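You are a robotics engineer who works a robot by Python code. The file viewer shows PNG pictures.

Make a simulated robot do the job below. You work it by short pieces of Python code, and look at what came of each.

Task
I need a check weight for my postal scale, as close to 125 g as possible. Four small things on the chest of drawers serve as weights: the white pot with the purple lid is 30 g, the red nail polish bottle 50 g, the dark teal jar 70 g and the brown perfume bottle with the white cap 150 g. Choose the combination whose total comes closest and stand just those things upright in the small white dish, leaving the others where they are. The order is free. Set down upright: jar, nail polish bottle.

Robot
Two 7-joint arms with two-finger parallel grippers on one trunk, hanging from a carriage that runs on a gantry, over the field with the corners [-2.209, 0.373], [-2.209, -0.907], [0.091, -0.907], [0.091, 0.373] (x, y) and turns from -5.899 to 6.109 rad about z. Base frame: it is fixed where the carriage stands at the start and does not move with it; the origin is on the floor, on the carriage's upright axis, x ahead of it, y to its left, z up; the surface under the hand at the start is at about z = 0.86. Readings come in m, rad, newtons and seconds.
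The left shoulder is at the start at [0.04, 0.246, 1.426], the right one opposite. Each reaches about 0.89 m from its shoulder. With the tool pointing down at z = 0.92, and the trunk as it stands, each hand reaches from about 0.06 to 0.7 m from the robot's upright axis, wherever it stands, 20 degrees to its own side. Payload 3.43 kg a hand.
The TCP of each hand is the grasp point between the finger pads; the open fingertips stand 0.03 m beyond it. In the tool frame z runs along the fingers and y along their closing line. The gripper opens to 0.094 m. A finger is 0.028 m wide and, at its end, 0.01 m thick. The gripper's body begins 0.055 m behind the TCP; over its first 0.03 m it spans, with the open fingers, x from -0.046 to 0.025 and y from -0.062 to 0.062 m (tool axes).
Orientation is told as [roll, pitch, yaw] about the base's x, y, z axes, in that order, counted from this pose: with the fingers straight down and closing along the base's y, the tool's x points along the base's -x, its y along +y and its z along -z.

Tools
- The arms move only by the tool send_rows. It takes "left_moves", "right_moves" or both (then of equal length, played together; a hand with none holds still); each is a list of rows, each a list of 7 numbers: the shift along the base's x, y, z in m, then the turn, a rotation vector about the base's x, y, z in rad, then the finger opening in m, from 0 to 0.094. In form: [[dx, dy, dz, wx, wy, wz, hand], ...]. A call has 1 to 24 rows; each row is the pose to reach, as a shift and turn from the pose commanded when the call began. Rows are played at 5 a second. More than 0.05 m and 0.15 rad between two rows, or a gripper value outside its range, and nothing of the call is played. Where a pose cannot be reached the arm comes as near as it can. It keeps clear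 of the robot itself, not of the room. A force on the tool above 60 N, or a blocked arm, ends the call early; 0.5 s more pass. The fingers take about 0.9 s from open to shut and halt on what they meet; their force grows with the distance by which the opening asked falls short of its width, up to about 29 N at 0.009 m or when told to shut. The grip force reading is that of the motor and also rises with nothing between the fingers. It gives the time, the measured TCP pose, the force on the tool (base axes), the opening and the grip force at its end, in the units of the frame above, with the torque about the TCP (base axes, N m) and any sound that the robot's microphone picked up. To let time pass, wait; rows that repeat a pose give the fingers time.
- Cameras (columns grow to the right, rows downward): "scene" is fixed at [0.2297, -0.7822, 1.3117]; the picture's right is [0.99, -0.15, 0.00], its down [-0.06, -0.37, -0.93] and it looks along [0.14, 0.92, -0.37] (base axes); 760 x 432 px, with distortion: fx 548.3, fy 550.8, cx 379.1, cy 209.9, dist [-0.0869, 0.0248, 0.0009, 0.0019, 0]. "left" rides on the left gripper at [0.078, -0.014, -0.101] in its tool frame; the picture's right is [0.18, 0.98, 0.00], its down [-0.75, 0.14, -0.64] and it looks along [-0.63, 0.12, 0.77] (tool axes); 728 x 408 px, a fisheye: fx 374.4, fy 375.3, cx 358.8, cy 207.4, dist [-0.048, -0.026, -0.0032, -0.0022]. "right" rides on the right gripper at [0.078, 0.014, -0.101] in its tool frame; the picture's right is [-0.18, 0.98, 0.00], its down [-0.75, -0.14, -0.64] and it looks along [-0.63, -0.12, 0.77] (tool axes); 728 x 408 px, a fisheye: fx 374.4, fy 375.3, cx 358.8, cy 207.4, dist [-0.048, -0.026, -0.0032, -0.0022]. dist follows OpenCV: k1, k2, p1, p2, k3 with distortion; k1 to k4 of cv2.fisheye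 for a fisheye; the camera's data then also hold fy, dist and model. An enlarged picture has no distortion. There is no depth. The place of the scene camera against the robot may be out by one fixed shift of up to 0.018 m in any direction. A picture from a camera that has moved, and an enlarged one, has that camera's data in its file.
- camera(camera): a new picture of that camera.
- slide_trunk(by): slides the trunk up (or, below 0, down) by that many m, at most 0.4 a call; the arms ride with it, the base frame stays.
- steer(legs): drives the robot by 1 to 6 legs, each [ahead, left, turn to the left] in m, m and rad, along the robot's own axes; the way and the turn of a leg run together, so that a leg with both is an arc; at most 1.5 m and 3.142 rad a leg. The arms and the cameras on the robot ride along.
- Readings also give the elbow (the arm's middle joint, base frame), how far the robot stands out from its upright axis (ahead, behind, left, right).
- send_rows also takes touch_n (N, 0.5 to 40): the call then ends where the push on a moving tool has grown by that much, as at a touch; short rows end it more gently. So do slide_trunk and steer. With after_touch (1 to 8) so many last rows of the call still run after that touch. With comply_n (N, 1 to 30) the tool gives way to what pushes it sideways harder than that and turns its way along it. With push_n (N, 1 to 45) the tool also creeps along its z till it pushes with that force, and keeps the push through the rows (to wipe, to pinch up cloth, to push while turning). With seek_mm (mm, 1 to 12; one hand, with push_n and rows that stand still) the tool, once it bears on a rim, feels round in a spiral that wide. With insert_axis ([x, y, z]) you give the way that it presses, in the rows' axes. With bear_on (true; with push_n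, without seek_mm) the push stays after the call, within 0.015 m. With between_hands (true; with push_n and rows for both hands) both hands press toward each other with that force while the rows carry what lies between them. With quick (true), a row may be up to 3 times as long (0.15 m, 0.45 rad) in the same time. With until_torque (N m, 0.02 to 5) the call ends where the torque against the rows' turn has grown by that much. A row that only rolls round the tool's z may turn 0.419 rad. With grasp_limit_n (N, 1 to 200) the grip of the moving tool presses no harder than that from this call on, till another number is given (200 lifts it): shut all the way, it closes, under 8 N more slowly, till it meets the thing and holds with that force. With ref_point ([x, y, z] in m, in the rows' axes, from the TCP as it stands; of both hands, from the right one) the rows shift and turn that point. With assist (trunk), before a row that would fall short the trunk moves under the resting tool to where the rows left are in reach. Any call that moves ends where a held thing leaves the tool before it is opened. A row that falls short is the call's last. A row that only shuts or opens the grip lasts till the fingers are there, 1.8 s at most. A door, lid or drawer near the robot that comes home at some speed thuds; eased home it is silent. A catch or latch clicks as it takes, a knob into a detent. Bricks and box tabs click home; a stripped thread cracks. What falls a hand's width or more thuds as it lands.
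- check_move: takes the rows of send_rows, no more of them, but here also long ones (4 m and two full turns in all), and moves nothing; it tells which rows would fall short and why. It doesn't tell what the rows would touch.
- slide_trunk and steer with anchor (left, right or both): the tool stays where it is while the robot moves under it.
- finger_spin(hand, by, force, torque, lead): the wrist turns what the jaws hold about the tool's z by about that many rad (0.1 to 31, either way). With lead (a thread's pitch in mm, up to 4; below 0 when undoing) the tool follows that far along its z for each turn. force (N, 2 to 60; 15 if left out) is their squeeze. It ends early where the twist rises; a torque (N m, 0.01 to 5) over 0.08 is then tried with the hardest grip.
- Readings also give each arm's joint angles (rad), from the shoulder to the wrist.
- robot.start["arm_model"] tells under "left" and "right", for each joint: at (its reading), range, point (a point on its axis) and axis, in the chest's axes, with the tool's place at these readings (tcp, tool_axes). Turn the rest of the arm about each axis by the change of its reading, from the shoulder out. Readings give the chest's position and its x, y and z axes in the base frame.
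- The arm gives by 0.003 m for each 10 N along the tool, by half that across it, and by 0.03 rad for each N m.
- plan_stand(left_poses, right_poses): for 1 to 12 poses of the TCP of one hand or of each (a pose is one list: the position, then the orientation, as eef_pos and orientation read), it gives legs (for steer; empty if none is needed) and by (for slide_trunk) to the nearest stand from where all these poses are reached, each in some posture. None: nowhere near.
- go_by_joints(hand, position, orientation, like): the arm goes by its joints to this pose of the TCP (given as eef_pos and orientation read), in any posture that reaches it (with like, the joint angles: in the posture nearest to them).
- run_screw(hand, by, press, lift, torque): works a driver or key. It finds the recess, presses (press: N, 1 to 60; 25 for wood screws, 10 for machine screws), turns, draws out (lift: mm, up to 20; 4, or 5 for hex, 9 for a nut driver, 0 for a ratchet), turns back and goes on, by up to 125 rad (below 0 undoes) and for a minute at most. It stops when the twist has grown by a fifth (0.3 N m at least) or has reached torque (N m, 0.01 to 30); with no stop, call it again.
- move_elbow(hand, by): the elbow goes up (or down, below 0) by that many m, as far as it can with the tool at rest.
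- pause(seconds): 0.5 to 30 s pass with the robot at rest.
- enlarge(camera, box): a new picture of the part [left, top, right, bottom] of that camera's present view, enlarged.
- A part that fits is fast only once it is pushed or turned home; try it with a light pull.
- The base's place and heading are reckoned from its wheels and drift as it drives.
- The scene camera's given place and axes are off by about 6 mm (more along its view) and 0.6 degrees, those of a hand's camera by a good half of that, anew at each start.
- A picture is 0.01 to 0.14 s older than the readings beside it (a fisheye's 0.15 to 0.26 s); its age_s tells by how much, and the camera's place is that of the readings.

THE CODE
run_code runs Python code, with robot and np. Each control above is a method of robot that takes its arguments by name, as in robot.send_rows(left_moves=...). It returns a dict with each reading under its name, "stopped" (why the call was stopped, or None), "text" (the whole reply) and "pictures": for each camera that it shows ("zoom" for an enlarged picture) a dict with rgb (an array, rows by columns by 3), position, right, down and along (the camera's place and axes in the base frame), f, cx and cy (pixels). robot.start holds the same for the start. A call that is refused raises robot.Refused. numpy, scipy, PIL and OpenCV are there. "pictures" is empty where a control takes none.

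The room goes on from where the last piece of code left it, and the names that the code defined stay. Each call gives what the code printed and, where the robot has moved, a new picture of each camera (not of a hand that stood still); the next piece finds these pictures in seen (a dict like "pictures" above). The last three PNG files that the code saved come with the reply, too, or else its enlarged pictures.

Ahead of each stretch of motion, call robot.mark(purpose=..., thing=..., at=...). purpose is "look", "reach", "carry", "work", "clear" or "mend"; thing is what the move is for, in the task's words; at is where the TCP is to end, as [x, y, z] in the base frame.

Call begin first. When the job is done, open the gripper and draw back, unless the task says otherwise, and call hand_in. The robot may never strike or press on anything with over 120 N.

Request:
begin()

```text
The code runs in /workdir/runs/start0.
time_s: 0.0
left_eef_pos: [0.5156, 0.0446, 1.0006]
left_orientation: [-0.001, 0.002, 0.0]
left_wrist_force: [-0.4, 0.8, 0.9]
left_torque: [-0.01, -0.03, 0.0]
left_width: 0.0941
left_finger_force: 0.0
left_joint angles: [0.389, -0.119, -0.464, 1.431, 0.271, -1.84, 0.211]
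left_elbow: [0.1938, 0.1915, 1.1256]
right_eef_pos: [0.3963, -0.3573, 1.1878]
right_orientation: [0.0, 0.001, 0.0]
right_wrist_force: [0.3, 0.4, 0.0]
right_torque: [-0.03, 0.01, 0.01]
right_width: 0.094
right_finger_force: 0.1
right_joint angles: [-0.536, 2.344, 0.25, 2.161, -0.864, 0.314, 2.588]
right_elbow: [0.1883, -0.4842, 1.6202]
trunk travel left (down, up): [-0.579, 0.202]
robot x, y, heading: [0.0012, -0.0004, -0.004]
stands out: [0.562, 0.094, 0.31, 0.567]
chest position: [0.0006, 0.0003, 1.4255]
chest axes: [[1.0, 0.0, 0.0], [0.0, 1.0, 0.0], [0.0, 0.0, 1.0]]
at 0 s; pictures: scene, right, left
```

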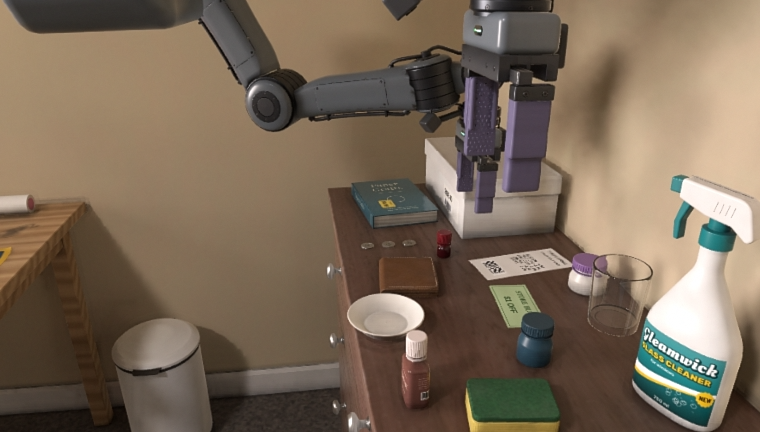

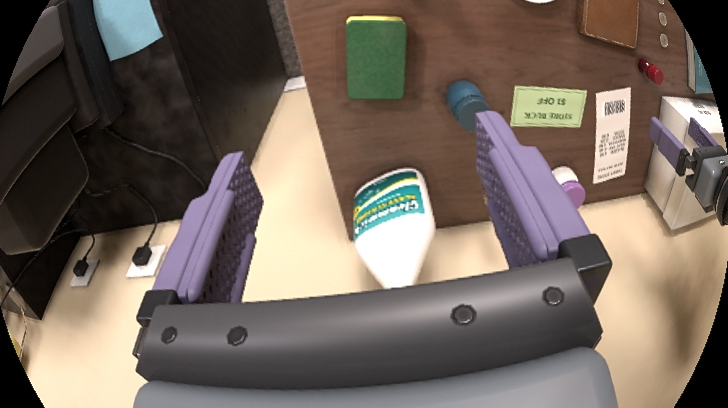

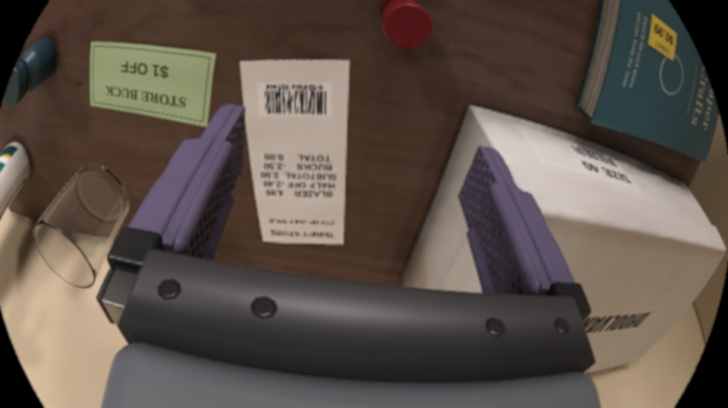

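```python
import json
print(robot.start.keys())
for k,v in robot.start['pictures'].items():
    print(k,{a:(b if a!='rgb' else b.shape) for a,b in v.items()})
print(robot.start['arm_model'])
from PIL import Image
r=robot.enlarge(camera='scene',box=[330,200,490,350]); z1=r['pictures']['zoom']; print({a:(b if a!='rgb' else b.shape) for a,b in z1.items()})
r=robot.enlarge(camera='scene',box=[470,240,670,390]); z2=r['pictures']['zoom']
r=robot.enlarge(camera='scene',box=[410,215,480,275]); z3=r['pictures']['zoom']
```

```text
dict_keys(['stopped', 'text', 'time_s', 'left_eef_pos', 'left_orientation', 'left_wrist_force', 'left_torque', 'left_width', 'left_finger_force', 'left_joint angles', 'left_elbow', 'right_eef_pos', 'right_orientation', 'right_wrist_force', 'right_torque', 'right_width', 'right_finger_force', 'right_joint angles', 'right_elbow', 'trunk travel left (down, up)', 'robot x, y, heading', 'stands out', 'chest position', 'chest axes', 'pictures', 'arm_model'])
scene {'position': array([ 0.2297, -0.7822,  1.3117]), 'right': array([ 0.9887, -0.1502,  0.    ]), 'down': array([-0.0558, -0.3672, -0.9285]), 'along': array([ 0.1395,  0.9179, -0.3715]), 'f': 548.3, 'cx': 379.1, 'cy': 209.9, 'fy': 550.8, 'dist': array([-0.0869,  0.0248,  0.0009,  0.0019,  0.    ]), 'model': 'radial', 'age_s': 0.051, 'rgb': (432, 760, 3)}
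right {'position': array([ 0.3205, -0.3446,  1.2899]), 'right': array([1.830e-01, 9.831e-01, 3.000e-04]), 'down': array([ 0.7534, -0.1405,  0.6424]), 'along': array([ 0.6316, -0.1173, -0.7664]), 'f': 374.4, 'cx': 358.8, 'cy': 207.4, 'fy': 375.3, 'dist': array([-0.048 , -0.026 , -0.0032, -0.0022]), 'model': 'fisheye', 'age_s': 0.241, 'rgb': (408, 728, 3)}
left {'position': array([0.4379, 0.0283, 1.1007]), 'right': array([-1.831e-01,  9.831e-01,  1.000e-04]), 'down': array([0.7542, 0.1404, 0.6414]), 'along': array([ 0.6306,  0.1175, -0.7672]), 'f': 374.4, 'cx': 358.8, 'cy': 207.4, 'fy': 375.3, 'dist': array([-0.048 , -0.026 , -0.0032, -0.0022]), 'model': 'fisheye', 'age_s': 0.209, 'rgb': (408, 728, 3)}
{'left': {'at': [0.38868, -0.11938, -0.46443, 1.43152, 0.27105, -1.84045, 0.21171], 'range': [[-1.15192, 2.96706], [-0.40143, 2.56563], [-2.56563, 2.56563], [0.03491, 2.51327], [-1.46608, 1.46608], [-2.00713, 2.00713], [-3.00197, 3.00197]], 'point': [[0.04, 0.1732, 0.0], [0.04, 0.2462, 0.0], [0.0782, 0.2341, -0.0934], [0.1927, 0.1919, -0.2992], [0.4419, 0.0608, -0.2566], [0.5155, 0.045, -0.2358], [0.5155, 0.045, -0.2908]], 'axis': [[0.0, -1.0, 0.0], [0.9254, 0.0, 0.3789], [-0.3762, 0.119, 0.9189], [-0.4549, -0.8877, -0.0712], [-0.2605, 0.0561, 0.9638], [-0.2103, -0.9776, 0.0001], [-0.0002, 0.0002, 1.0]], 'slides': [False, False, False, False, False, False, False], 'tcp': [0.5156, 0.045, -0.4258], 'tool_axes': [[-1.0, 0.0001, -0.0002], [0.0001, 1.0, -0.0002], [0.0002, -0.0002, -1.0]]}, 'right': {'at': [-0.53547, 2.3431, 0.24958, 2.16054, -0.86324, 0.31346, 2.58902], 'range': [[-1.15192, 2.96706], [-0.40143, 2.56563], [-2.56563, 2.56563], [0.03491, 2.51327], [-1.46608, 1.46608], [-2.00713, 2.00713], [-3.00197, 3.00197]], 'point': [[0.04, -0.1732, 0.0], [0.04, -0.2462, 0.0], [0.0762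, -0.319, 0.061], [0.1895, -0.4835, 0.1927], [0.376, -0.3458, 0.0273], [0.3966, -0.3584, -0.047], [0.3966, -0.3584, -0.102]], 'axis': [[0.0, -1.0, 0.0], [-0.8601, 0.0, 0.5102], [0.356, -0.7163, 0.6002], [0.1417, 0.6762, 0.723], [0.8096, -0.4994, 0.3084], [0.5249, 0.8511, 0.0001], [0.0001, 0.0001, -1.0]], 'slides': [False, False, False, False, False, False, False], 'tcp': [0.3966, -0.3584, -0.237], 'tool_axes': [[-1.0, 0.0001, -0.0001], [0.0001, 1.0, 0.0001], [0.0001, 0.0001, -1.0]]}}
{'position': array([ 0.2297, -0.7822,  1.3117]), 'right': array([ 0.9887, -0.1502,  0.    ]), 'down': array([-0.0558, -0.3672, -0.9285]), 'along': array([ 0.1395,  0.9179, -0.3715]), 'f': 1583.4, 'cx': 290.2, 'cy': 28.4, 'age_s': 0.051, 'rgb': (434, 760, 3)}
at 0 s; pictures: 002_zoom.png, 003_zoom.png, 004_zoom.png
```

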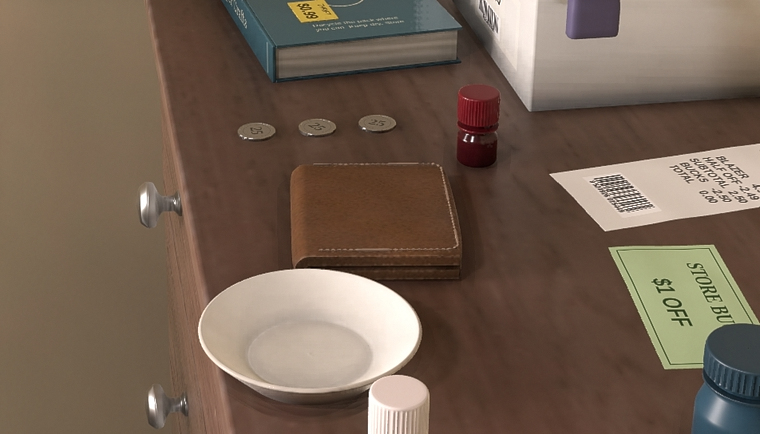

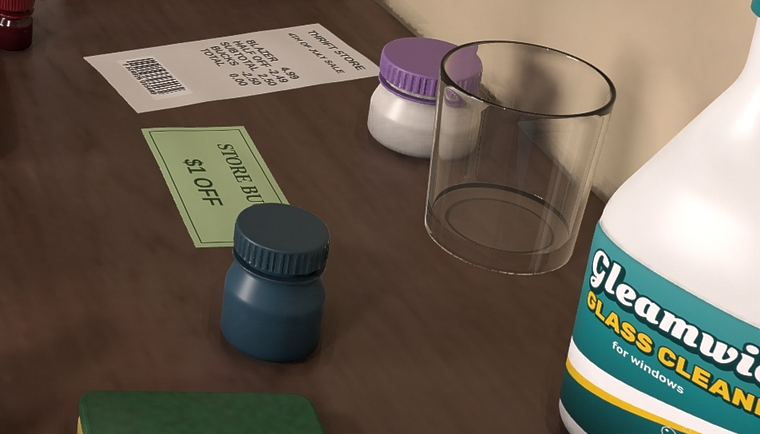

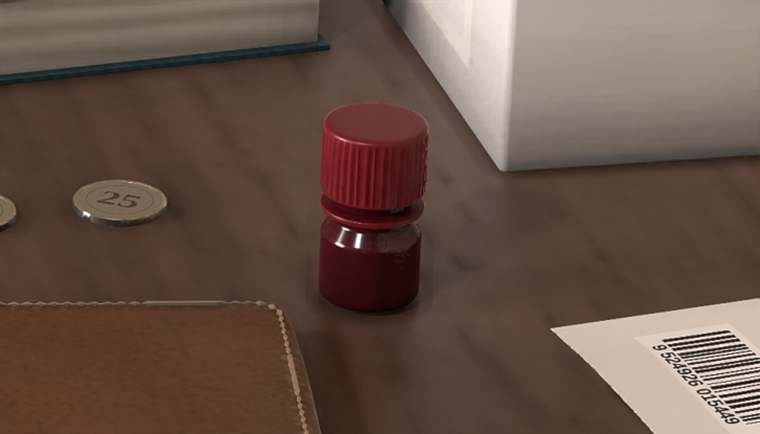

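```python
import cv2
from scipy.spatial.transform import Rotation as Rot
def ray(p,u,v):
    if 'dist' in p and p.get('dist') is not None:
        K=np.array([[p['f'],0,p['cx']],[0,p.get('fy',p['f']),p['cy']],[0,0,1.]])
        pt=np.array([[[u,v]]],float)
        if p['model']=='fisheye': x,y=cv2.fisheye.undistortPoints(pt,K,np.array(p['dist'],float))[0,0]
        else: x,y=cv2.undistortPoints(pt,K,np.array(p['dist'],float))[0,0]
    else:
        x=(u-p['cx'])/p['f']; y=(v-p['cy'])/p['f']
    d=x*np.array(p['right'])+y*np.array(p['down'])+np.array(p['along'])
    return np.array(p['position']),d/np.linalg.norm(d)
def onz(p,u,v,z):
    o,d=ray(p,u,v); return o+d*(z-o[2])/d[2]
def proj(p,P):
    P=np.atleast_2d(P)-p['position']
    C=np.stack([P@p['right'],P@p['down'],P@p['along']],1)
    if 'dist' in p and p.get('dist') is not None:
        K=np.array([[p['f'],0,p['cx']],[0,p.get('fy',p['f']),p['cy']],[0,0,1.]])
        if p['model']=='fisheye': return cv2.fisheye.projectPoints(C[None],np.zeros(3),np.zeros(3),K,np.array(p['dist'],float))[0][0]
        return cv2.projectPoints(C,np.zeros(3),np.zeros(3),K,np.array(p['dist'],float))[0][:,0]
    return np.stack([p['cx']+p['f']*C[:,0]/C[:,2],p['cy']+p['f']*C[:,1]/C[:,2]],1)
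def tri(*rs):
    A=np.zeros((3,3));b=np.zeros(3)
    for o,d in rs:
        M=np.eye(3)-np.outer(d,d);A+=M;b+=M@o
    X=np.linalg.solve(A,b)
    return X,[float(np.linalg.norm(np.cross(X-o,d))) for o,d in rs]
S=robot.start['pictures']
zl=robot.enlarge(camera='left',box=[340,0,480,80])['pictures']['zoom']
zr1=robot.enlarge(camera='right',box=[420,40,620,160])['pictures']['zoom']
zr2=robot.enlarge(camera='right',box=[480,0,700,120])['pictures']['zoom']
for z in (zl,zr1,zr2): print({a:(b if a!='rgb' else b.shape) for a,b in z.items()})
```

```text
{'position': array([0.4379, 0.0283, 1.1007]), 'right': array([-1.831e-01,  9.831e-01,  1.000e-04]), 'down': array([0.7542, 0.1404, 0.6414]), 'along': array([ 0.6306,  0.1175, -0.7672]), 'f': 1627.8, 'cx': 93.0, 'cy': 1195.5, 'age_s': 0.209, 'rgb': (728, 728, 3)}
{'position': array([ 0.3205, -0.3446,  1.2899]), 'right': array([1.830e-01, 9.831e-01, 3.000e-04]), 'down': array([ 0.7534, -0.1405,  0.6424]), 'along': array([ 0.6316, -0.1173, -0.7664]), 'f': 863.1, 'cx': -143.6, 'cy': 697.8, 'age_s': 0.241, 'rgb': (728, 728, 3)}
{'position': array([ 0.3205, -0.3446,  1.2899]), 'right': array([1.830e-01, 9.831e-01, 3.000e-04]), 'down': array([ 0.7534, -0.1405,  0.6424]), 'along': array([ 0.6316, -0.1173, -0.7664]), 'f': 383.9, 'cx': -95.5, 'cy': 823.3, 'age_s': 0.241, 'rgb': (728, 728, 3)}
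at 0 s; pictures: 005_zoom.png, 006_zoom.png, 007_zoom.png
```

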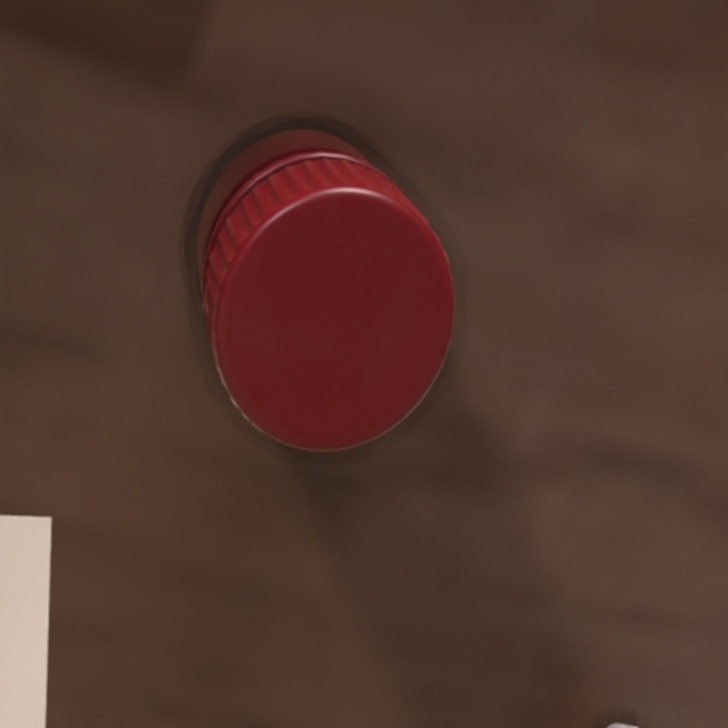

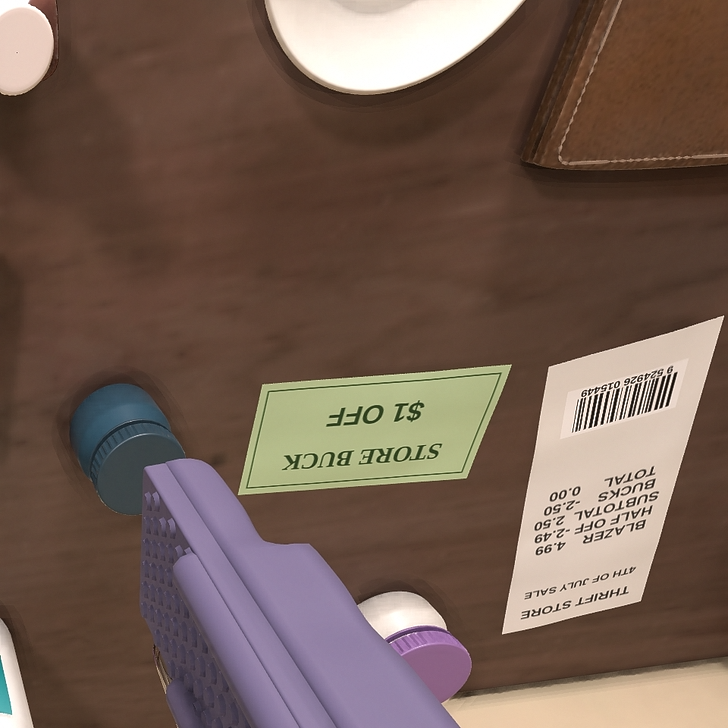

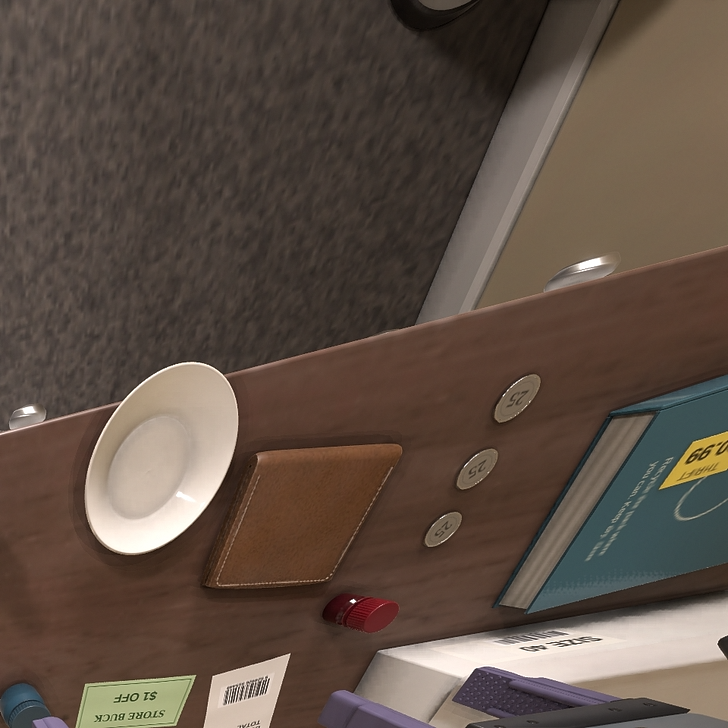

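```python
L=S['left'];R=S['right'];C=S['scene']
# receipt corners
print('receipt corner near +y,-x', tri(ray(zl,51,517),ray(zr1,724,316),ray(z1,549,173)), tri(ray(zl,51,517),ray(zr1,724,316)))
print('receipt corner -y,-x', tri(ray(L,240,61),ray(zr1,548,367),ray(z1,605,231)),tri(ray(L,240,61),ray(zr1,548,367)))
print('buck +y -x', tri(ray(L,216,53),ray(zr1,511,365),ray(z1,609,247)),tri(ray(L,216,53),ray(zr1,511,365)))
print('buck -y -x', tri(ray(L,90,41),ray(zr1,262,384),ray(z1,665,369)),tri(ray(L,90,41),ray(zr1,262,384)))
print('buck -y +x', tri(ray(L,90,106),ray(zr1,238,494)))
print('polish top', tri(ray(zl,334,320),ray(z3,376,123),ray(zr2,381,614)),tri(ray(zl,334,320),ray(z3,376,123)))
print('jar top', tri(ray(z2,282,227),ray(zr1,142,473)))
for z in (0.855,0.86,0.865):
    print(z,'dish floor',onz(z1,310,353,z+0.004),onz(zr2,153,459,z+0.004))
print('dish floor',tri(ray(z1,310,353),ray(zr2,153,459)))
```

```text
receipt corner near +y,-x (array([0.51080801, 0.03281069, 0.87404771]), [0.0037942495919377262, 0.006391703556682893, 0.004542087307667534]) (array([0.51457689, 0.03569421, 0.8615936 ]), [0.00241741297100457, 0.0024174129710044976])
receipt corner -y,-x (array([ 0.5213609 , -0.03851508,  0.87230703]), [0.004180365087958334, 0.006466294922448849, 0.005058384369542587]) (array([ 0.5246558 , -0.03866029,  0.86179889]), [0.0025764627558012673, 0.002576462755801329])
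buck +y -x (array([ 0.51715748, -0.05622018,  0.87220224]), [0.0045155636614715765, 0.006460735504349263, 0.0052426939433645485]) (array([ 0.51997838, -0.0568856 ,  0.8620303 ]), [0.0027816873177698423, 0.002781687317769915])
buck -y -x (array([ 0.50463762, -0.17305405,  0.87212263]), [0.0046886078340256, 0.006085038881906475, 0.005279504230219079]) (array([ 0.50655503, -0.17602207,  0.86388634]), [0.0027599197621614164, 0.0027599197621614806])
buck -y +x (array([ 0.56654863, -0.18208218,  0.86350873]), [0.001971132325933762, 0.001971132325933722])
polish top (array([0.47110104, 0.05621755, 0.91928101]), [0.002816635179242248, 0.004752684320427961, 0.0063176628529004455]) (array([0.47072505, 0.05791348, 0.92356254]), [0.0013245775792226364, 0.001324577579222658])
jar top (array([ 0.50540949, -0.2534841 ,  0.94209341]), [0.0001422176826680609, 0.00014221768266829257])
0.855 dish floor [ 0.3428454  -0.10477864  0.859     ] [ 0.33149996 -0.14027251  0.859     ]
0.86 dish floor [ 0.34159573 -0.11226065  0.864     ] [ 0.33137232 -0.14264344  0.864     ]
0.865 dish floor [ 0.34034605 -0.11974266  0.869     ] [ 0.33124468 -0.14501438  0.869     ]
dish floor (array([ 0.33227031, -0.15763446,  0.89470155]), [0.0017303245633688584, 0.0017303245633689304])
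at 0 s; pictures: none, as the robot has not moved
```

```python
zs_f=robot.enlarge(camera='scene',box=[440,120,570,225])['pictures']['zoom']
zl2=robot.enlarge(camera='left',box=[70,20,370,260])['pictures']['zoom']
zr3=robot.enlarge(camera='right',box=[490,0,570,30])['pictures']['zoom']
for z in (zs_f,zl2,zr3): print({a:(b if a!='rgb' else b.shape) for a,b in z.items()})
```

```text
{'position': array([ 0.2297, -0.7822,  1.3117]), 'right': array([ 0.9887, -0.1502,  0.    ]), 'down': array([-0.0558, -0.3672, -0.9285]), 'along': array([ 0.1395,  0.9179, -0.3715]), 'f': 2252.6, 'cx': -141.7, 'cy': 372.3, 'age_s': 0.051, 'rgb': (434, 760, 3)}
{'position': array([0.4379, 0.0283, 1.1007]), 'right': array([-1.831e-01,  9.831e-01,  1.000e-04]), 'down': array([0.7542, 0.1404, 0.6414]), 'along': array([ 0.6306,  0.1175, -0.7672]), 'f': 546.1, 'cx': 709.8, 'cy': 541.3, 'age_s': 0.209, 'rgb': (728, 728, 3)}
{'position': array([ 0.3205, -0.3446,  1.2899]), 'right': array([1.830e-01, 9.831e-01, 3.000e-04]), 'down': array([ 0.7534, -0.1405,  0.6424]), 'along': array([ 0.6316, -0.1173, -0.7664]), 'f': 1968.0, 'cx': -803.7, 'cy': 1656.3, 'age_s': 0.241, 'rgb': (728, 728, 3)}
at 0 s; pictures: 008_zoom.png, 009_zoom.png, 010_zoom.png
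```

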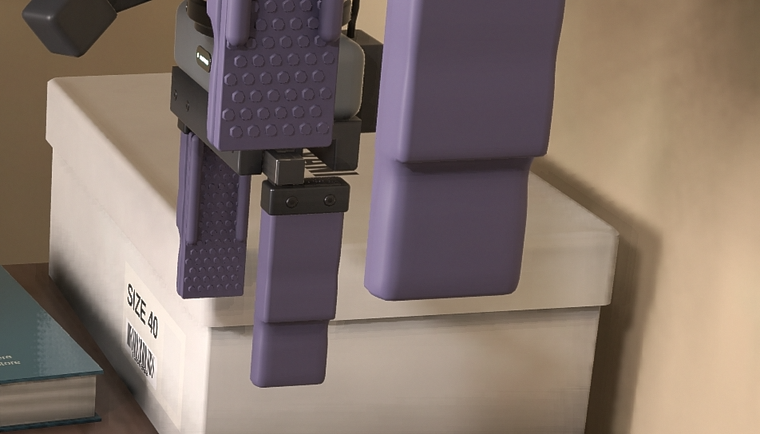

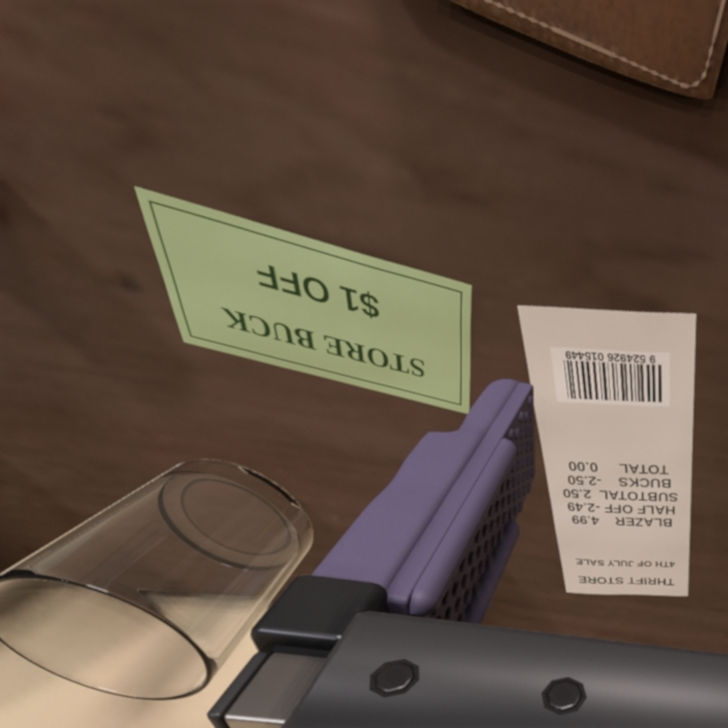

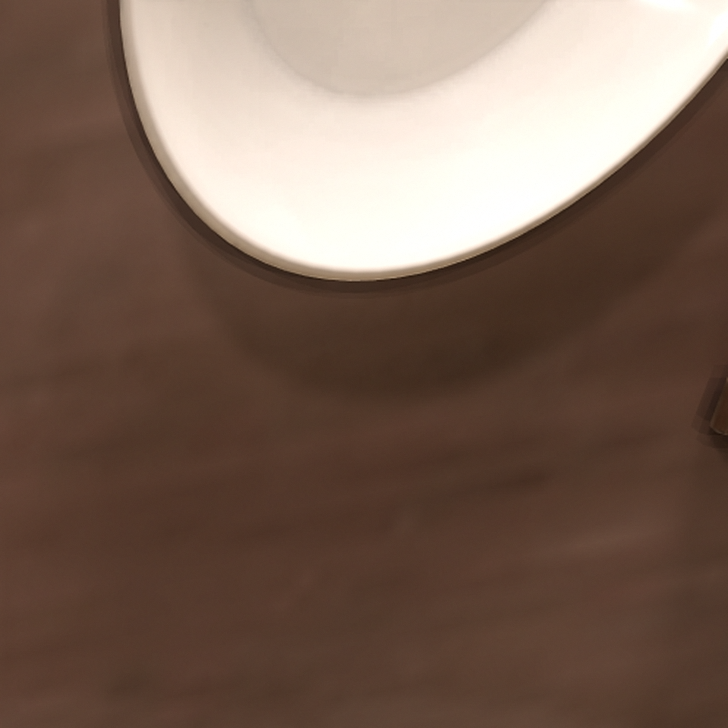

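```python
from scipy.optimize import least_squares
def adj(p,x):
    q=dict(p); Rm=Rot.from_rotvec(x[3:6]).as_matrix()
    q['position']=np.array(p['position'])+x[:3]
    for k in ('right','down','along'): q[k]=Rm@np.array(p[k])
    return q
ci={'C':0,'L':1,'R':2}
# name, height over the table (None = free), observations
pts=[('rc1',0,[('L',zl,51,517),('L',zl2,696,313),('R',zr1,724,316),('C',z1,549,173),('C',z3,551,328)]),
('rc2',0,[('L',zl2,517,305),('R',zr1,548,367),('C',z1,605,231),('C',z2,138,112)]),
('rc3',0,[('L',zl2,688,596),('R',zr1,641,601),('C',z2,317,24)]),
('rc4',0,[('L',zl2,566,592),('R',zr1,502,634)]),
('b1',0,[('L',zl2,472,285),('R',zr1,511,365),('C',z1,609,247),('C',z2,141,128)]),
('b2',0,[('L',zl2,134,186),('R',zr1,262,384),('C',z1,665,369),('C',z2,195,247)]),
('b3',0,[('L',zl2,184,342),('R',zr1,238,494)]),
('b4',0,[('L',zl2,469,413),('R',zr1,467,478),('C',z2,244,126)]),
('c1',0.002,[('R',zr2,517,398),('C',z1,256,130)]),
('c2',0.002,[('R',zr2,477,469),('C',z1,317,126.5)]),
('c3',0.002,[('R',zr2,443,529),('C',z1,377.5,122.5)]),
('polish',None,[('L',zl,334,320),('C',z3,376,123),('R',zr2,381,614)]),
('jar',None,[('C',z2,282,227),('R',zr1,142,473)]),
]
fixed=[((0.5156,0.0916,0.9706),('C',zs_f,210,298)),((0.5156,-0.0124,0.9706),('C',zs_f,288,387)),
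((0.3963,-0.3103,1.1578),('C',zs_f,270,150)),((0.3963,-0.4143,1.1578),('C',zs_f,448,298))]
X0=[tri(*[ray(o[1],o[2],o[3]) for o in p[2]])[0] for p in pts]
def res(x):
    cams=x[:18].reshape(3,6);h=x[18];P=x[19:].reshape(-1,3);r=[]
    r+=list(cams[0,:3]/0.012)+list(cams[0,3:]/0.007)
    for i in (1,2): r+=list(cams[i,:3]/0.002)+list(cams[i,3:]/0.004)
    r.append((h-0.86)/0.004)
    for p,X in zip(pts,P):
        if p[1] is not None: r.append((X[2]-h-p[1])/0.0003)
        for c,pic,u,v in p[2]:
            o,d=ray(adj(pic,cams[ci[c]]),u,v); r+=list(np.cross(X-o,d)/0.0007)
    for X,(c,pic,u,v) in fixed:
        o,d=ray(adj(pic,cams[ci[c]]),u,v); r+=list(np.cross(np.array(X)-o,d)/0.0015)
    return np.array(r)
sol=least_squares(res,np.r_[np.zeros(18),0.86,np.ravel(X0)])
np.set_printoptions(precision=4,suppress=True)
cams=sol.x[:18].reshape(3,6);H=sol.x[18]
print(cams,H,sol.cost,np.abs(sol.fun).max())
for p,X in zip(pts,sol.x[19:].reshape(-1,3)): print(p[0],X)
```

```text
[[-0.0052 -0.0151 -0.0071 -0.0003 -0.0023 -0.0002]
 [ 0.0009 -0.0004 -0.0008 -0.0003 -0.0003  0.0017]
 [-0.0015  0.0008 -0.0007  0.0018  0.0048 -0.0008]] 0.8624329673543757 10.2729339576809 1.6868172758769238
rc1 [0.5126 0.0356 0.8625]
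rc2 [ 0.5229 -0.0381  0.8625]
rc3 [0.6796 0.0592 0.8624]
rc4 [ 0.6901 -0.0148  0.8625]
b1 [ 0.5186 -0.056   0.8624]
b2 [ 0.5058 -0.1747  0.8624]
b3 [ 0.5652 -0.1807  0.8624]
b4 [ 0.5777 -0.0623  0.8624]
c1 [0.3429 0.1194 0.8644]
c2 [0.3827 0.1193 0.8644]
c3 [0.4225 0.1192 0.8644]
polish [0.4722 0.0601 0.9082]
jar [ 0.5129 -0.2468  0.9202]
at 0 s; pictures: none, as the robot has not moved
```

```python
zd=robot.enlarge(camera='scene',box=[335,285,435,345])['pictures']['zoom']
zj=robot.enlarge(camera='scene',box=[490,305,580,375])['pictures']['zoom']
zp=robot.enlarge(camera='scene',box=[370,320,470,420])['pictures']['zoom']
```

```text
at 0 s; pictures: 011_zoom.png, 012_zoom.png, 013_zoom.png
```

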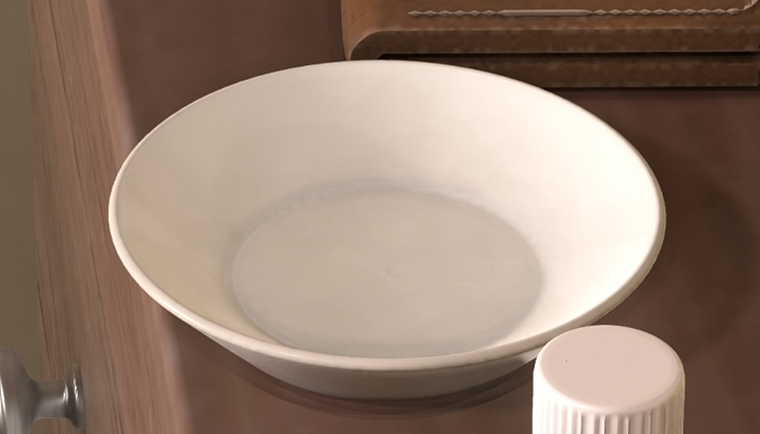

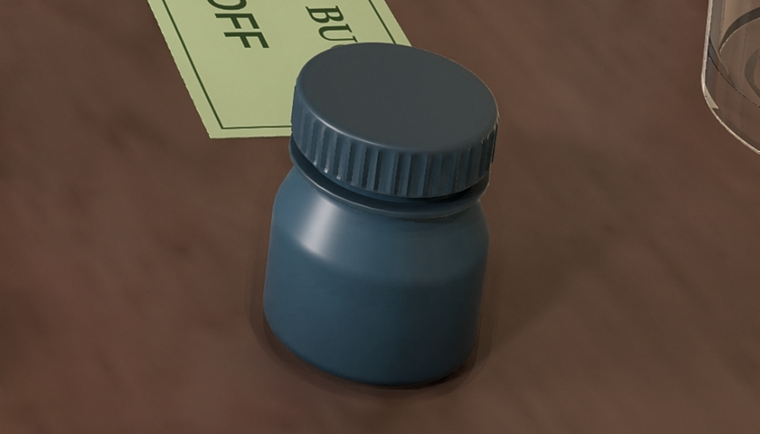

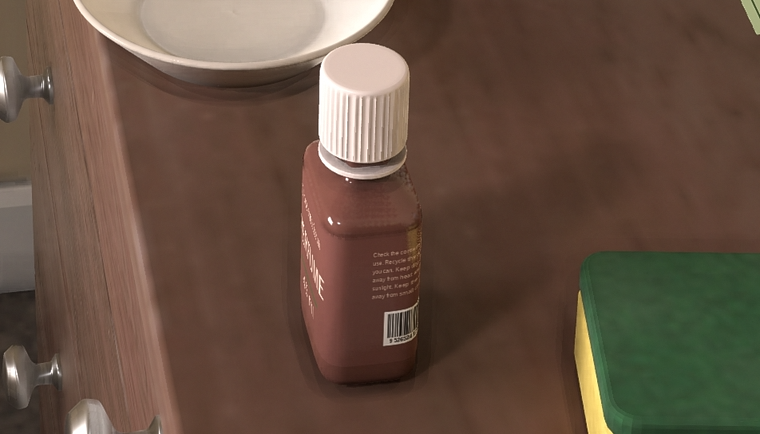

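```python
def A(c,p): return adj(p,cams[ci[c]])
def fitcirc(obs,z=None,x0=None):
    def f(x):
        zz=x[3] if z is None else z
        return [np.hypot(*(onz(p,u,v,zz)[:2]-x[:2]))-x[2] for p,uv in obs for u,v in uv]
    p,uv=obs[0]; m=np.mean([onz(p,u,v,z or 0.88) for u,v in uv],0)
    s=least_squares(f,[m[0],m[1],0.03]+([0.88] if z is None else []))
    return s.x,np.abs(s.fun).max()
rim=[(A('C',zd),[(108,213),(665,215),(385,60),(385,367),(200,97),(560,96),(200,327),(570,328),(130,155),(640,155)]),
     (A('R',zr2),[(85,500),(239,410),(190,362),(133,555),(200,510),(115,415)]),(A('R',zr3),[(120,10),(355,281),(160,170),(600,190),(727,60)])]
print('rim',fitcirc(rim))
fl=[(A('C',zd),[(232,275),(543,275),(385,193),(270,220),(500,217),(262,323),(510,330)]),(A('R',zr3),[(370,97),(250,10),(300,72),(460,70),(540,8)])]
print('floor',fitcirc(fl), fitcirc(fl[:1],z=0.866),fitcirc(fl[:1],z=0.868), onz(A('C',zd),387,271,0.866))
print('foot',fitcirc([(A('C',zd),[(385,400),(300,390),(470,388),(250,365),(520,366)])],z=H+0.001))
print('jar top',fitcirc([(A('C',zj),[(296,85),(498,112),(380,43),(410,154),(330,128),(460,62)])],z=0.9202))
print('jar base',fitcirc([(A('C',zj),[(264,310),(280,342),(330,374),(400,386),(450,373),(474,348)])],z=H+0.002))
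print('pol top',fitcirc([(A('L',zl),[(215,335),(454,300),(345,188),(325,451),(255,230),(420,395)])],z=0.9082))
print('pol base',fitcirc([(A('C',z3),[(319,285),(335,304),(370,311),(405,304),(419,286)])],z=H+0.001))
print('perf top',tri(ray(A('C',zp),365,68),ray(A('R',zr1),16,48)))
print('wallet',[onz(A('C',z1),u,v,H+0.016) for u,v in [(295,165),(440,164),(460,252),(295,255)]])
print('box',onz(A('C',z3),505,170,H), tri(ray(A('C',zs_f),213,265),ray(A('L',L),470,106)))
print('glass',onz(A('C',z2),497,228,H+0.005))
print('spray', onz(A('C',C),635,385,H),onz(A('C',C),690,430,H))
# overlay
def circ(c,r,n=100): t=np.linspace(0,2*np.pi,n); return np.stack([c[0]+r*np.cos(t),c[1]+r*np.sin(t),np.full(n,c[2])],1)
def draw(p,curves,name):
    im=np.ascontiguousarray(p['rgb']).copy()
    for cu in curves: cv2.polylines(im,[np.round(proj(p,cu)*16).astype(np.int32)],False,(0,255,0),1,cv2.LINE_AA,4)
    Image.fromarray(im).save(name)
```

```text
rim (array([ 0.3343, -0.1462,  0.0542,  0.8846]), np.float64(0.0030335685162425213))
floor (array([ 0.3347, -0.1462,  0.0302,  0.8684]), np.float64(0.0008758158358128272)) (array([ 0.3353, -0.1426,  0.0303]), np.float64(0.0008477658842368264)) (array([ 0.3348, -0.1456,  0.0302]), np.float64(0.0008438997483551057)) [ 0.3352 -0.1415  0.866 ]
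foot (array([ 0.3337, -0.1457,  0.0352]), np.float64(0.0004455873635001509))
jar top (array([ 0.5128, -0.2477,  0.0206]), np.float64(0.0006291926483671488))
jar base (array([ 0.5125, -0.2483,  0.0218]), np.float64(0.0002739358950109398))
pol top (array([0.4734, 0.0602, 0.0125]), np.float64(0.00027561861842760604))
pol base (array([0.4735, 0.0611, 0.0125]), np.float64(0.0005380144964965711))
perf top (array([ 0.344 , -0.2969,  0.9491]), [0.00012531523591362054, 0.00012531523591367908])
wallet [array([0.3556, 0.0385, 0.8784]), array([0.4415, 0.0272, 0.8784]), array([ 0.4273, -0.0764,  0.8784]), array([ 0.3393, -0.0666,  0.8784])]
box [0.5281 0.1258 0.8624] (array([0.4945, 0.071 , 0.9906]), [0.014446616159650025, 0.014446616159650039])
glass [ 0.66   -0.1882  0.8674]
spray [ 0.6158 -0.3197  0.8624] [ 0.6339 -0.4002  0.8624]
at 0 s; pictures: none, as the robot has not moved
```

```python
def onvert(p,u,v,xy):
    o,d=ray(p,u,v); t=((np.array(xy)-o[:2])@d[:2])/(d[:2]@d[:2]); return o+t*d
print('box lid bottom corner',onvert(A('C',zs_f),215,328,(0.526,0.124)), 'lid right', onz(A('C',zs_f),612,305,0.957),onz(A('C',zs_f),617,232,0.985),onz(A('C',zs_f),48,78,0.985))
print('spray nozzle',onvert(A('C',C),672,183,(0.63,-0.35)))
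J=np.array([0.5127,-0.248]);Pn=np.array([0.4735,0.0605]);D=np.array([0.3343,-0.146])
draw(A('C',zj),[circ([*J,H+h],r) for h,r in [(0.002,0.022),(0.030,0.022),(0.0465,0.021),(0.0578,0.0206)]],'j.png')
draw(A('C',z3),[circ([*Pn,H+h],r) for h,r in [(0.001,0.0125),(0.016,0.0125),(0.029,0.0128),(0.0458,0.0125)]],'p.png')
draw(A('C',zd),[circ([*D,z],r) for z,r in [(0.8675,0.030),(0.8846,0.0545),(H,0.035)]],'d.png')
l0=np.array(robot.start['left_eef_pos']);r0=np.array(robot.start['right_eef_pos'])
rows=[[*(np.array([*J,0.99])-r0),0,0,0,0.07],[*(np.array([*J,H+0.05])-r0),0,0,0,0.07],[*(np.array([*J,0.97])-r0),0,0,0,0.07],[*(np.array([0.343,-0.146,0.97])-r0),0,0,0,0.07],[*(np.array([0.343,-0.146,0.915])-r0),0,0,0,0.07]]
print(robot.check_move(right_moves=rows)['text'])
rows=[[*(np.array([*Pn,0.97])-l0),0,0,0.35,0.05],[*(np.array([*Pn,H+0.052])-l0),0,0,0.35,0.05],[*(np.array([*Pn,0.98])-l0),0,0,0.35,0.05],[*(np.array([0.31,-0.146,0.98])-l0),0,0,-0.15,0.05],[*(np.array([0.31,-0.146,0.92])-l0),0,0,-0.15,0.05]]
print(robot.check_move(left_moves=rows)['text'])
```

```text
box lid bottom corner [0.529  0.123  0.9443] lid right [0.7039 0.093  0.957 ] [0.7117 0.1119 0.985 ] [0.5197 0.4214 0.985 ]
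spray nozzle [ 0.6007 -0.3266  1.1263]
right hand would fall short: row 1, 2, 3, 4, 5 (row 1: joint 1, 2 at its end (1 is at the shoulder); short by 0.081 m and 0.0 rad; another posture of the arm reaches the last pose; with assist the robot looks for a place from which the rows are in reach)
left hand would fall short: row 4, 5 (row 4: the arm would meet the robot's body; short by 0.042 m and 0.087 rad; another posture of the arm reaches the last pose; with assist the robot looks for a place from which the rows are in reach)
at 0 s; pictures: scene, j.png, p.png, d.png
```

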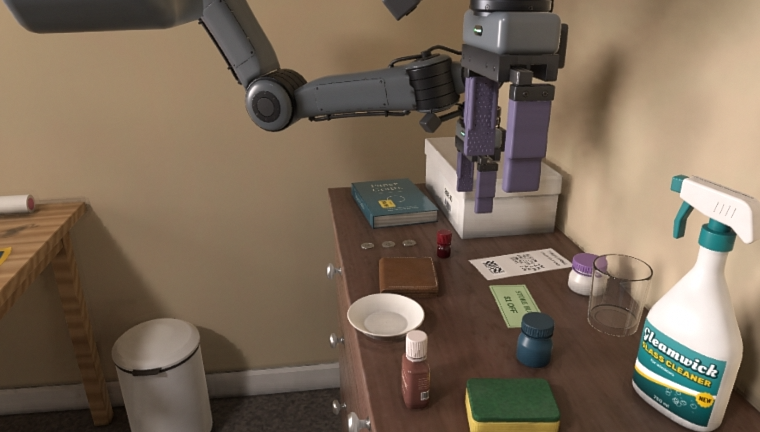

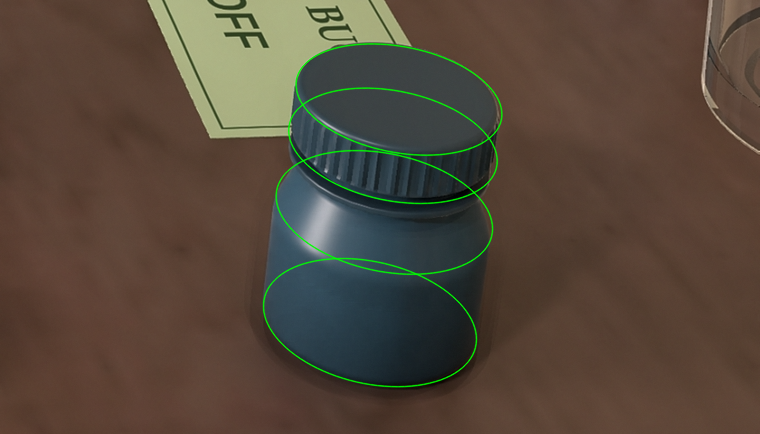

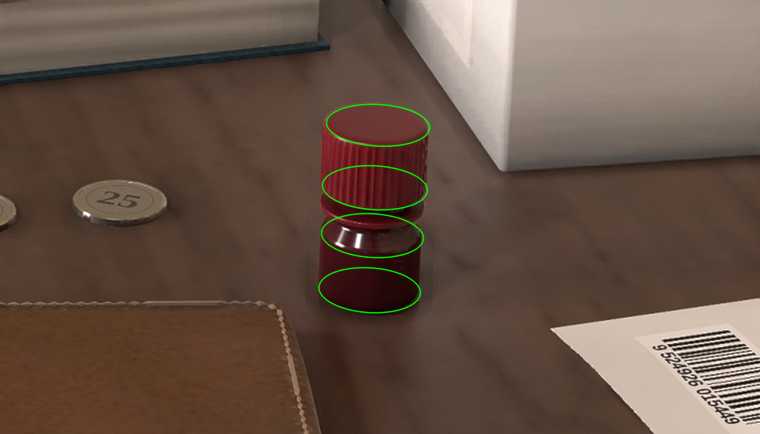

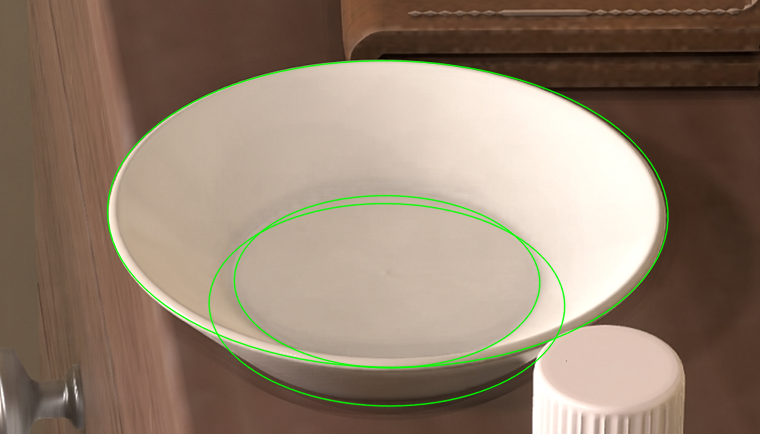

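```python
AM=robot.start['arm_model']
def fk(side,q,chest=np.array([0.0006,0.0003,1.4255])):
    m=AM[side]; Rm=np.eye(3); t=np.zeros(3); pts=[]
    for i in range(7):
        p=np.array(m['point'][i]); a=np.array(m['axis'][i]); a=a/np.linalg.norm(a)
        pts.append(Rm@p+t+chest)
        Ri=Rot.from_rotvec(a*(q[i]-m['at'][i])).as_matrix()
        t=Rm@(p-Ri@p)+t; Rm=Rm@Ri
    return Rm@np.array(m['tcp'])+t+chest, Rm, np.array(pts)
def P(x,y,z,yaw=0): return [x,y,z,0,0,yaw]
print(robot.plan_stand(left_poses=[P(*Pn,0.914,0.3),P(*J,0.912),P(0.343,-0.146,0.915),P(0.31,-0.146,0.92),P(0.31,-0.146,1.0)])['text'])
print(robot.plan_stand(right_poses=[P(*Pn,0.914,0.3),P(*J,0.912),P(0.343,-0.146,0.915),P(0.31,-0.146,0.92),P(0.31,-0.146,1.0)])['text'])
def rowsto(p0,ps,w=0.06): return [[*(np.array(p[:3])-p0),0,0,p[3],w] for p in ps]
for name,ps in {
 'pol->dish +x':[(*Pn,0.914,0.3),(*Pn,0.98,0.3),(0.36,-0.146,0.98,0),(0.36,-0.146,0.92,0)],
 'pol->dish +y':[(*Pn,0.914,0.3),(*Pn,0.98,0.3),(0.334,-0.12,0.98,0),(0.334,-0.12,0.92,0)],
 'pol->dish -x yaw-.8':[(*Pn,0.914,0.),(*Pn,0.98,0.),(0.31,-0.146,0.98,-0.8),(0.31,-0.146,0.92,-0.8)],
 'jar':[(*J,1.0,0),(*J,0.912,0),(*J,0.98,0),(0.343,-0.146,0.98,0),(0.343,-0.146,0.915,0)]}.items():
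    print(name,robot.check_move(left_moves=rowsto(l0,ps))['text'])
```

```text
legs: [[0.091, -0.225, 0.0]]
by: 0.0
legs: [[0.091, 0.075, 0.0]]
by: 0.0
pol->dish +x left hand would fall short: row 3, 4 (row 3: the arm would meet the robot's body; short by 0.083 m and 0.087 rad; another posture of the arm reaches the last pose; with assist the robot looks for a place from which the rows are in reach)
pol->dish +y left hand would fall short: row 3, 4 (row 3: the arm would meet the robot's body; short by 0.014 m and 0.017 rad; another posture of the arm reaches the last pose; with assist the robot looks for a place from which the rows are in reach)
pol->dish -x yaw-.8 left hand would fall short: row 3, 4 (row 3: the arm would meet the robot's body; short by 0.081 m and 0.244 rad; another posture of the arm reaches the last pose; with assist the robot looks for a place from which the rows are in reach)
jar left hand would fall short: row 1, 2, 3, 4, 5 (row 1: the arm would meet the robot's body; short by 0.22 m and 0.0 rad; another posture of the arm reaches the last pose; with assist the robot looks for a place from which the rows are in reach)
at 0 s; pictures: scene
```

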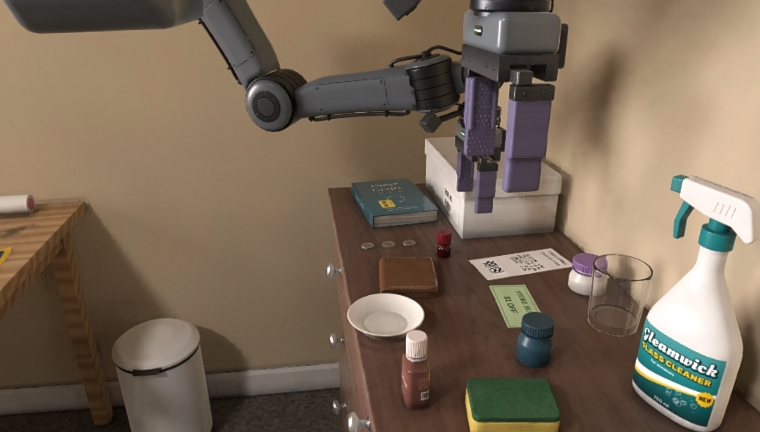

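```python
for sh in (0.24,0.28):
    ps=[(J[0],J[1]+sh,0.912,0),(J[0],J[1]+sh,0.97,0),(0.343,-0.146+sh,0.97,0),(0.343,-0.146+sh,0.915,0),(0.343,-0.146+sh,0.99,0),(Pn[0],Pn[1]+sh,0.98,0.3),(Pn[0],Pn[1]+sh,0.914,0.3),(Pn[0],Pn[1]+sh,0.98,0.3),(0.31,-0.146+sh,0.98,0),(0.31,-0.146+sh,0.92,0),(0.31,-0.146+sh,1.03,0)]
    print(sh,robot.check_move(left_moves=rowsto(l0,ps))['text'])
za=robot.enlarge(camera='right',box=[20,0,320,300])['pictures']['zoom']
zb=robot.enlarge(camera='right',box=[0,60,180,340])['pictures']['zoom']
# where the right hand's path (fingertips, elbow) would lie in the right camera
for X in [(0.396,-0.64,1.158),(0.396,-0.70,1.158),(0.396,-0.64,0.86),(0.3,-0.85,1.158),(0.44,-0.7,1.25)]:
    print(X,proj(R,X),proj(za,X),proj(zb,X))
```

```text
0.24 left hand would fall short: row 2, 3, 4, 5, 6, 7, 8, 9, 10, 11 (row 2: the arm would meet the robot's body; short by 0.019 m and 0.0 rad; another posture of the arm reaches the last pose; with assist the robot looks for a place from which the rows are in reach)
0.28 left hand would fall short: row 6, 7, 8, 9, 10, 11 (row 6: the arm would meet the robot's body; short by 0.19 m and 0.227 rad; another posture of the arm reaches the last pose; with assist the robot looks for a place from which the rows are in reach)
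(0.396, -0.64, 1.158) [[ 18.2049 224.2501]] [[179.6503 626.4125]] [[107.9676 376.5313]]
(0.396, -0.7, 1.158) [[  1.3567 230.9755]] [[107.9546 638.1308]] [[ 64.8689 383.5756]]
(0.396, -0.64, 0.86) [[152.3636  74.4535]] [[415.7062 483.5288]] [[249.8687 290.6391]]
(0.3, -0.85, 1.158) [[-34.5931 184.4253]] [[-353.2882  549.5455]] [[-212.3996  330.324 ]]
(0.44, -0.7, 1.25) [[ -0.5822 333.1509]] [[-20.4377 823.8608]] [[-12.312  495.2241]]
at 0 s; pictures: scene, 026_zoom.png, 027_zoom.png
```

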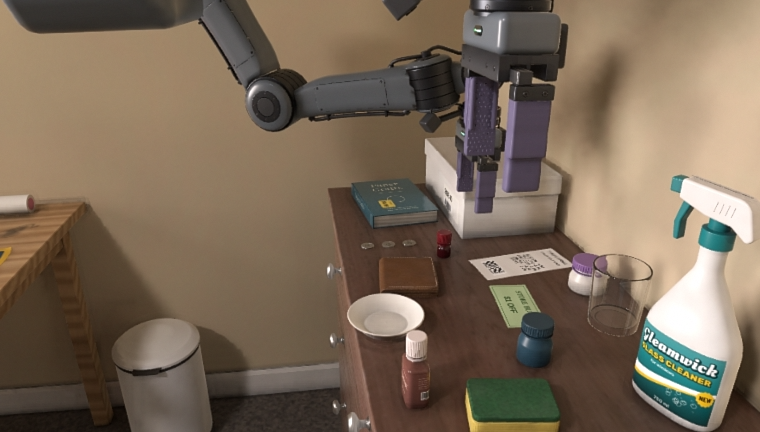

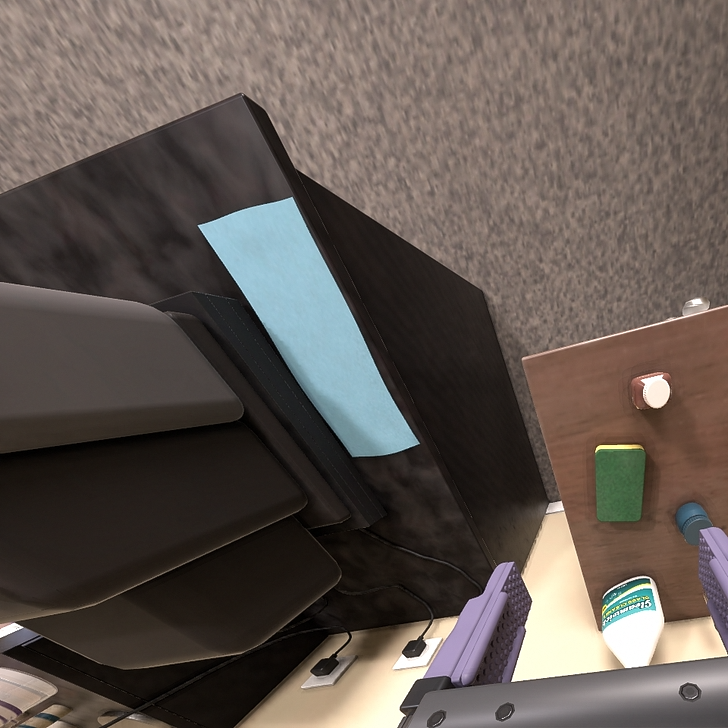

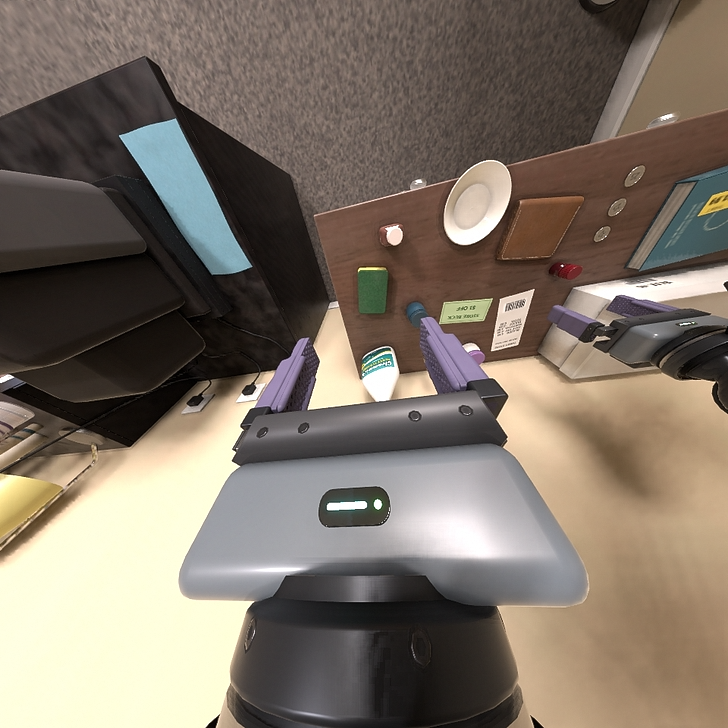

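```python
cb=onz(A('R',za),485,290,0); print('cabinet foot',cb, onz(A('R',za),548,505,0))
o,d=ray(A('R',za),243,95); t=(cb[1]+0.015-o[1])/d[1]; top=o+t*d; print('cabinet top corner',top)
tv=[onz(A('R',za),u,v,top[2]) for u,v in [(240,298),(385,515)]]; print('thing on it',tv)
for yy in (tv[0][1],tv[0][1]+0.04):
    for u,v in [(243,415),(0,452),(0,283),(307,505)]:
        o,d=ray(A('R',za),u,v); print('tv at y',round(yy,3),o+d*(yy-o[1])/d[1])
def short(ps):
    t=robot.check_move(left_moves=rowsto(l0,ps))['text']; return t[:150].replace('\n',' ')
sh=0.28
base=[(J[0],J[1]+sh,0.912,0),(J[0],J[1]+sh,0.97,0),(0.343,-0.146+sh,0.97,0),(0.343,-0.146+sh,0.915,0),(0.343,-0.146+sh,0.99,0)]
for yaw in (0,-0.3,-0.6,0.6,1.0):
    print(yaw,short(base+[(Pn[0],Pn[1]+sh,0.98,yaw),(Pn[0],Pn[1]+sh,0.914,yaw),(Pn[0],Pn[1]+sh,0.98,yaw),(0.31,-0.146+sh,0.98,0),(0.31,-0.146+sh,0.92,0),(0.31,-0.146+sh,1.03,0)]))
```

```text
cabinet foot [ 0.0621 -0.6712  0.    ] [ 0.7347 -0.6874  0.    ]
cabinet top corner [ 0.0472 -0.6562  0.7526]
thing on it [array([ 0.1603, -0.7953,  0.7526]), array([ 0.4523, -0.8052,  0.7526])]
tv at y -0.795 [ 0.2774 -0.7953  0.8661]
tv at y -0.795 [ 0.2817 -0.7953  1.0539]
tv at y -0.795 [ 0.1811 -0.7953  0.9604]
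tv at y -0.795 [ 0.3863 -0.7953  0.8814]
tv at y -0.755 [ 0.2811 -0.7553  0.9036]
tv at y -0.755 [ 0.285  -0.7553  1.0747]
tv at y -0.755 [ 0.1933 -0.7553  0.9896]
tv at y -0.755 [ 0.3803 -0.7553  0.9175]
0 left hand would fall short: row 6, 7, 8, 9, 11 (row 6: the arm would meet the robot's body; short by 0.217 m and 0.0 rad; another posture of the arm r
-0.3 left hand would fall short: row 6, 7, 8, 9, 11 (row 6: the arm would meet the robot's body; short by 0.233 m and 0.297 rad; another posture of the arm
-0.6 left hand would fall short: row 6, 7, 8, 9, 11 (row 6: the arm would meet the robot's body; short by 0.23 m and 0.576 rad; another posture of the arm 
0.6 left hand would fall short: row 11 (row 11: joint 6 at its end (1 is at the shoulder); short by 0.013 m and 0.0 rad; another posture of the arm reache
1.0 left hand would fall short: row 11 (row 11: joint 6 at its end (1 is at the shoulder); short by 0.013 m and 0.0 rad; another posture of the arm reache
at 0 s; pictures: scene
```

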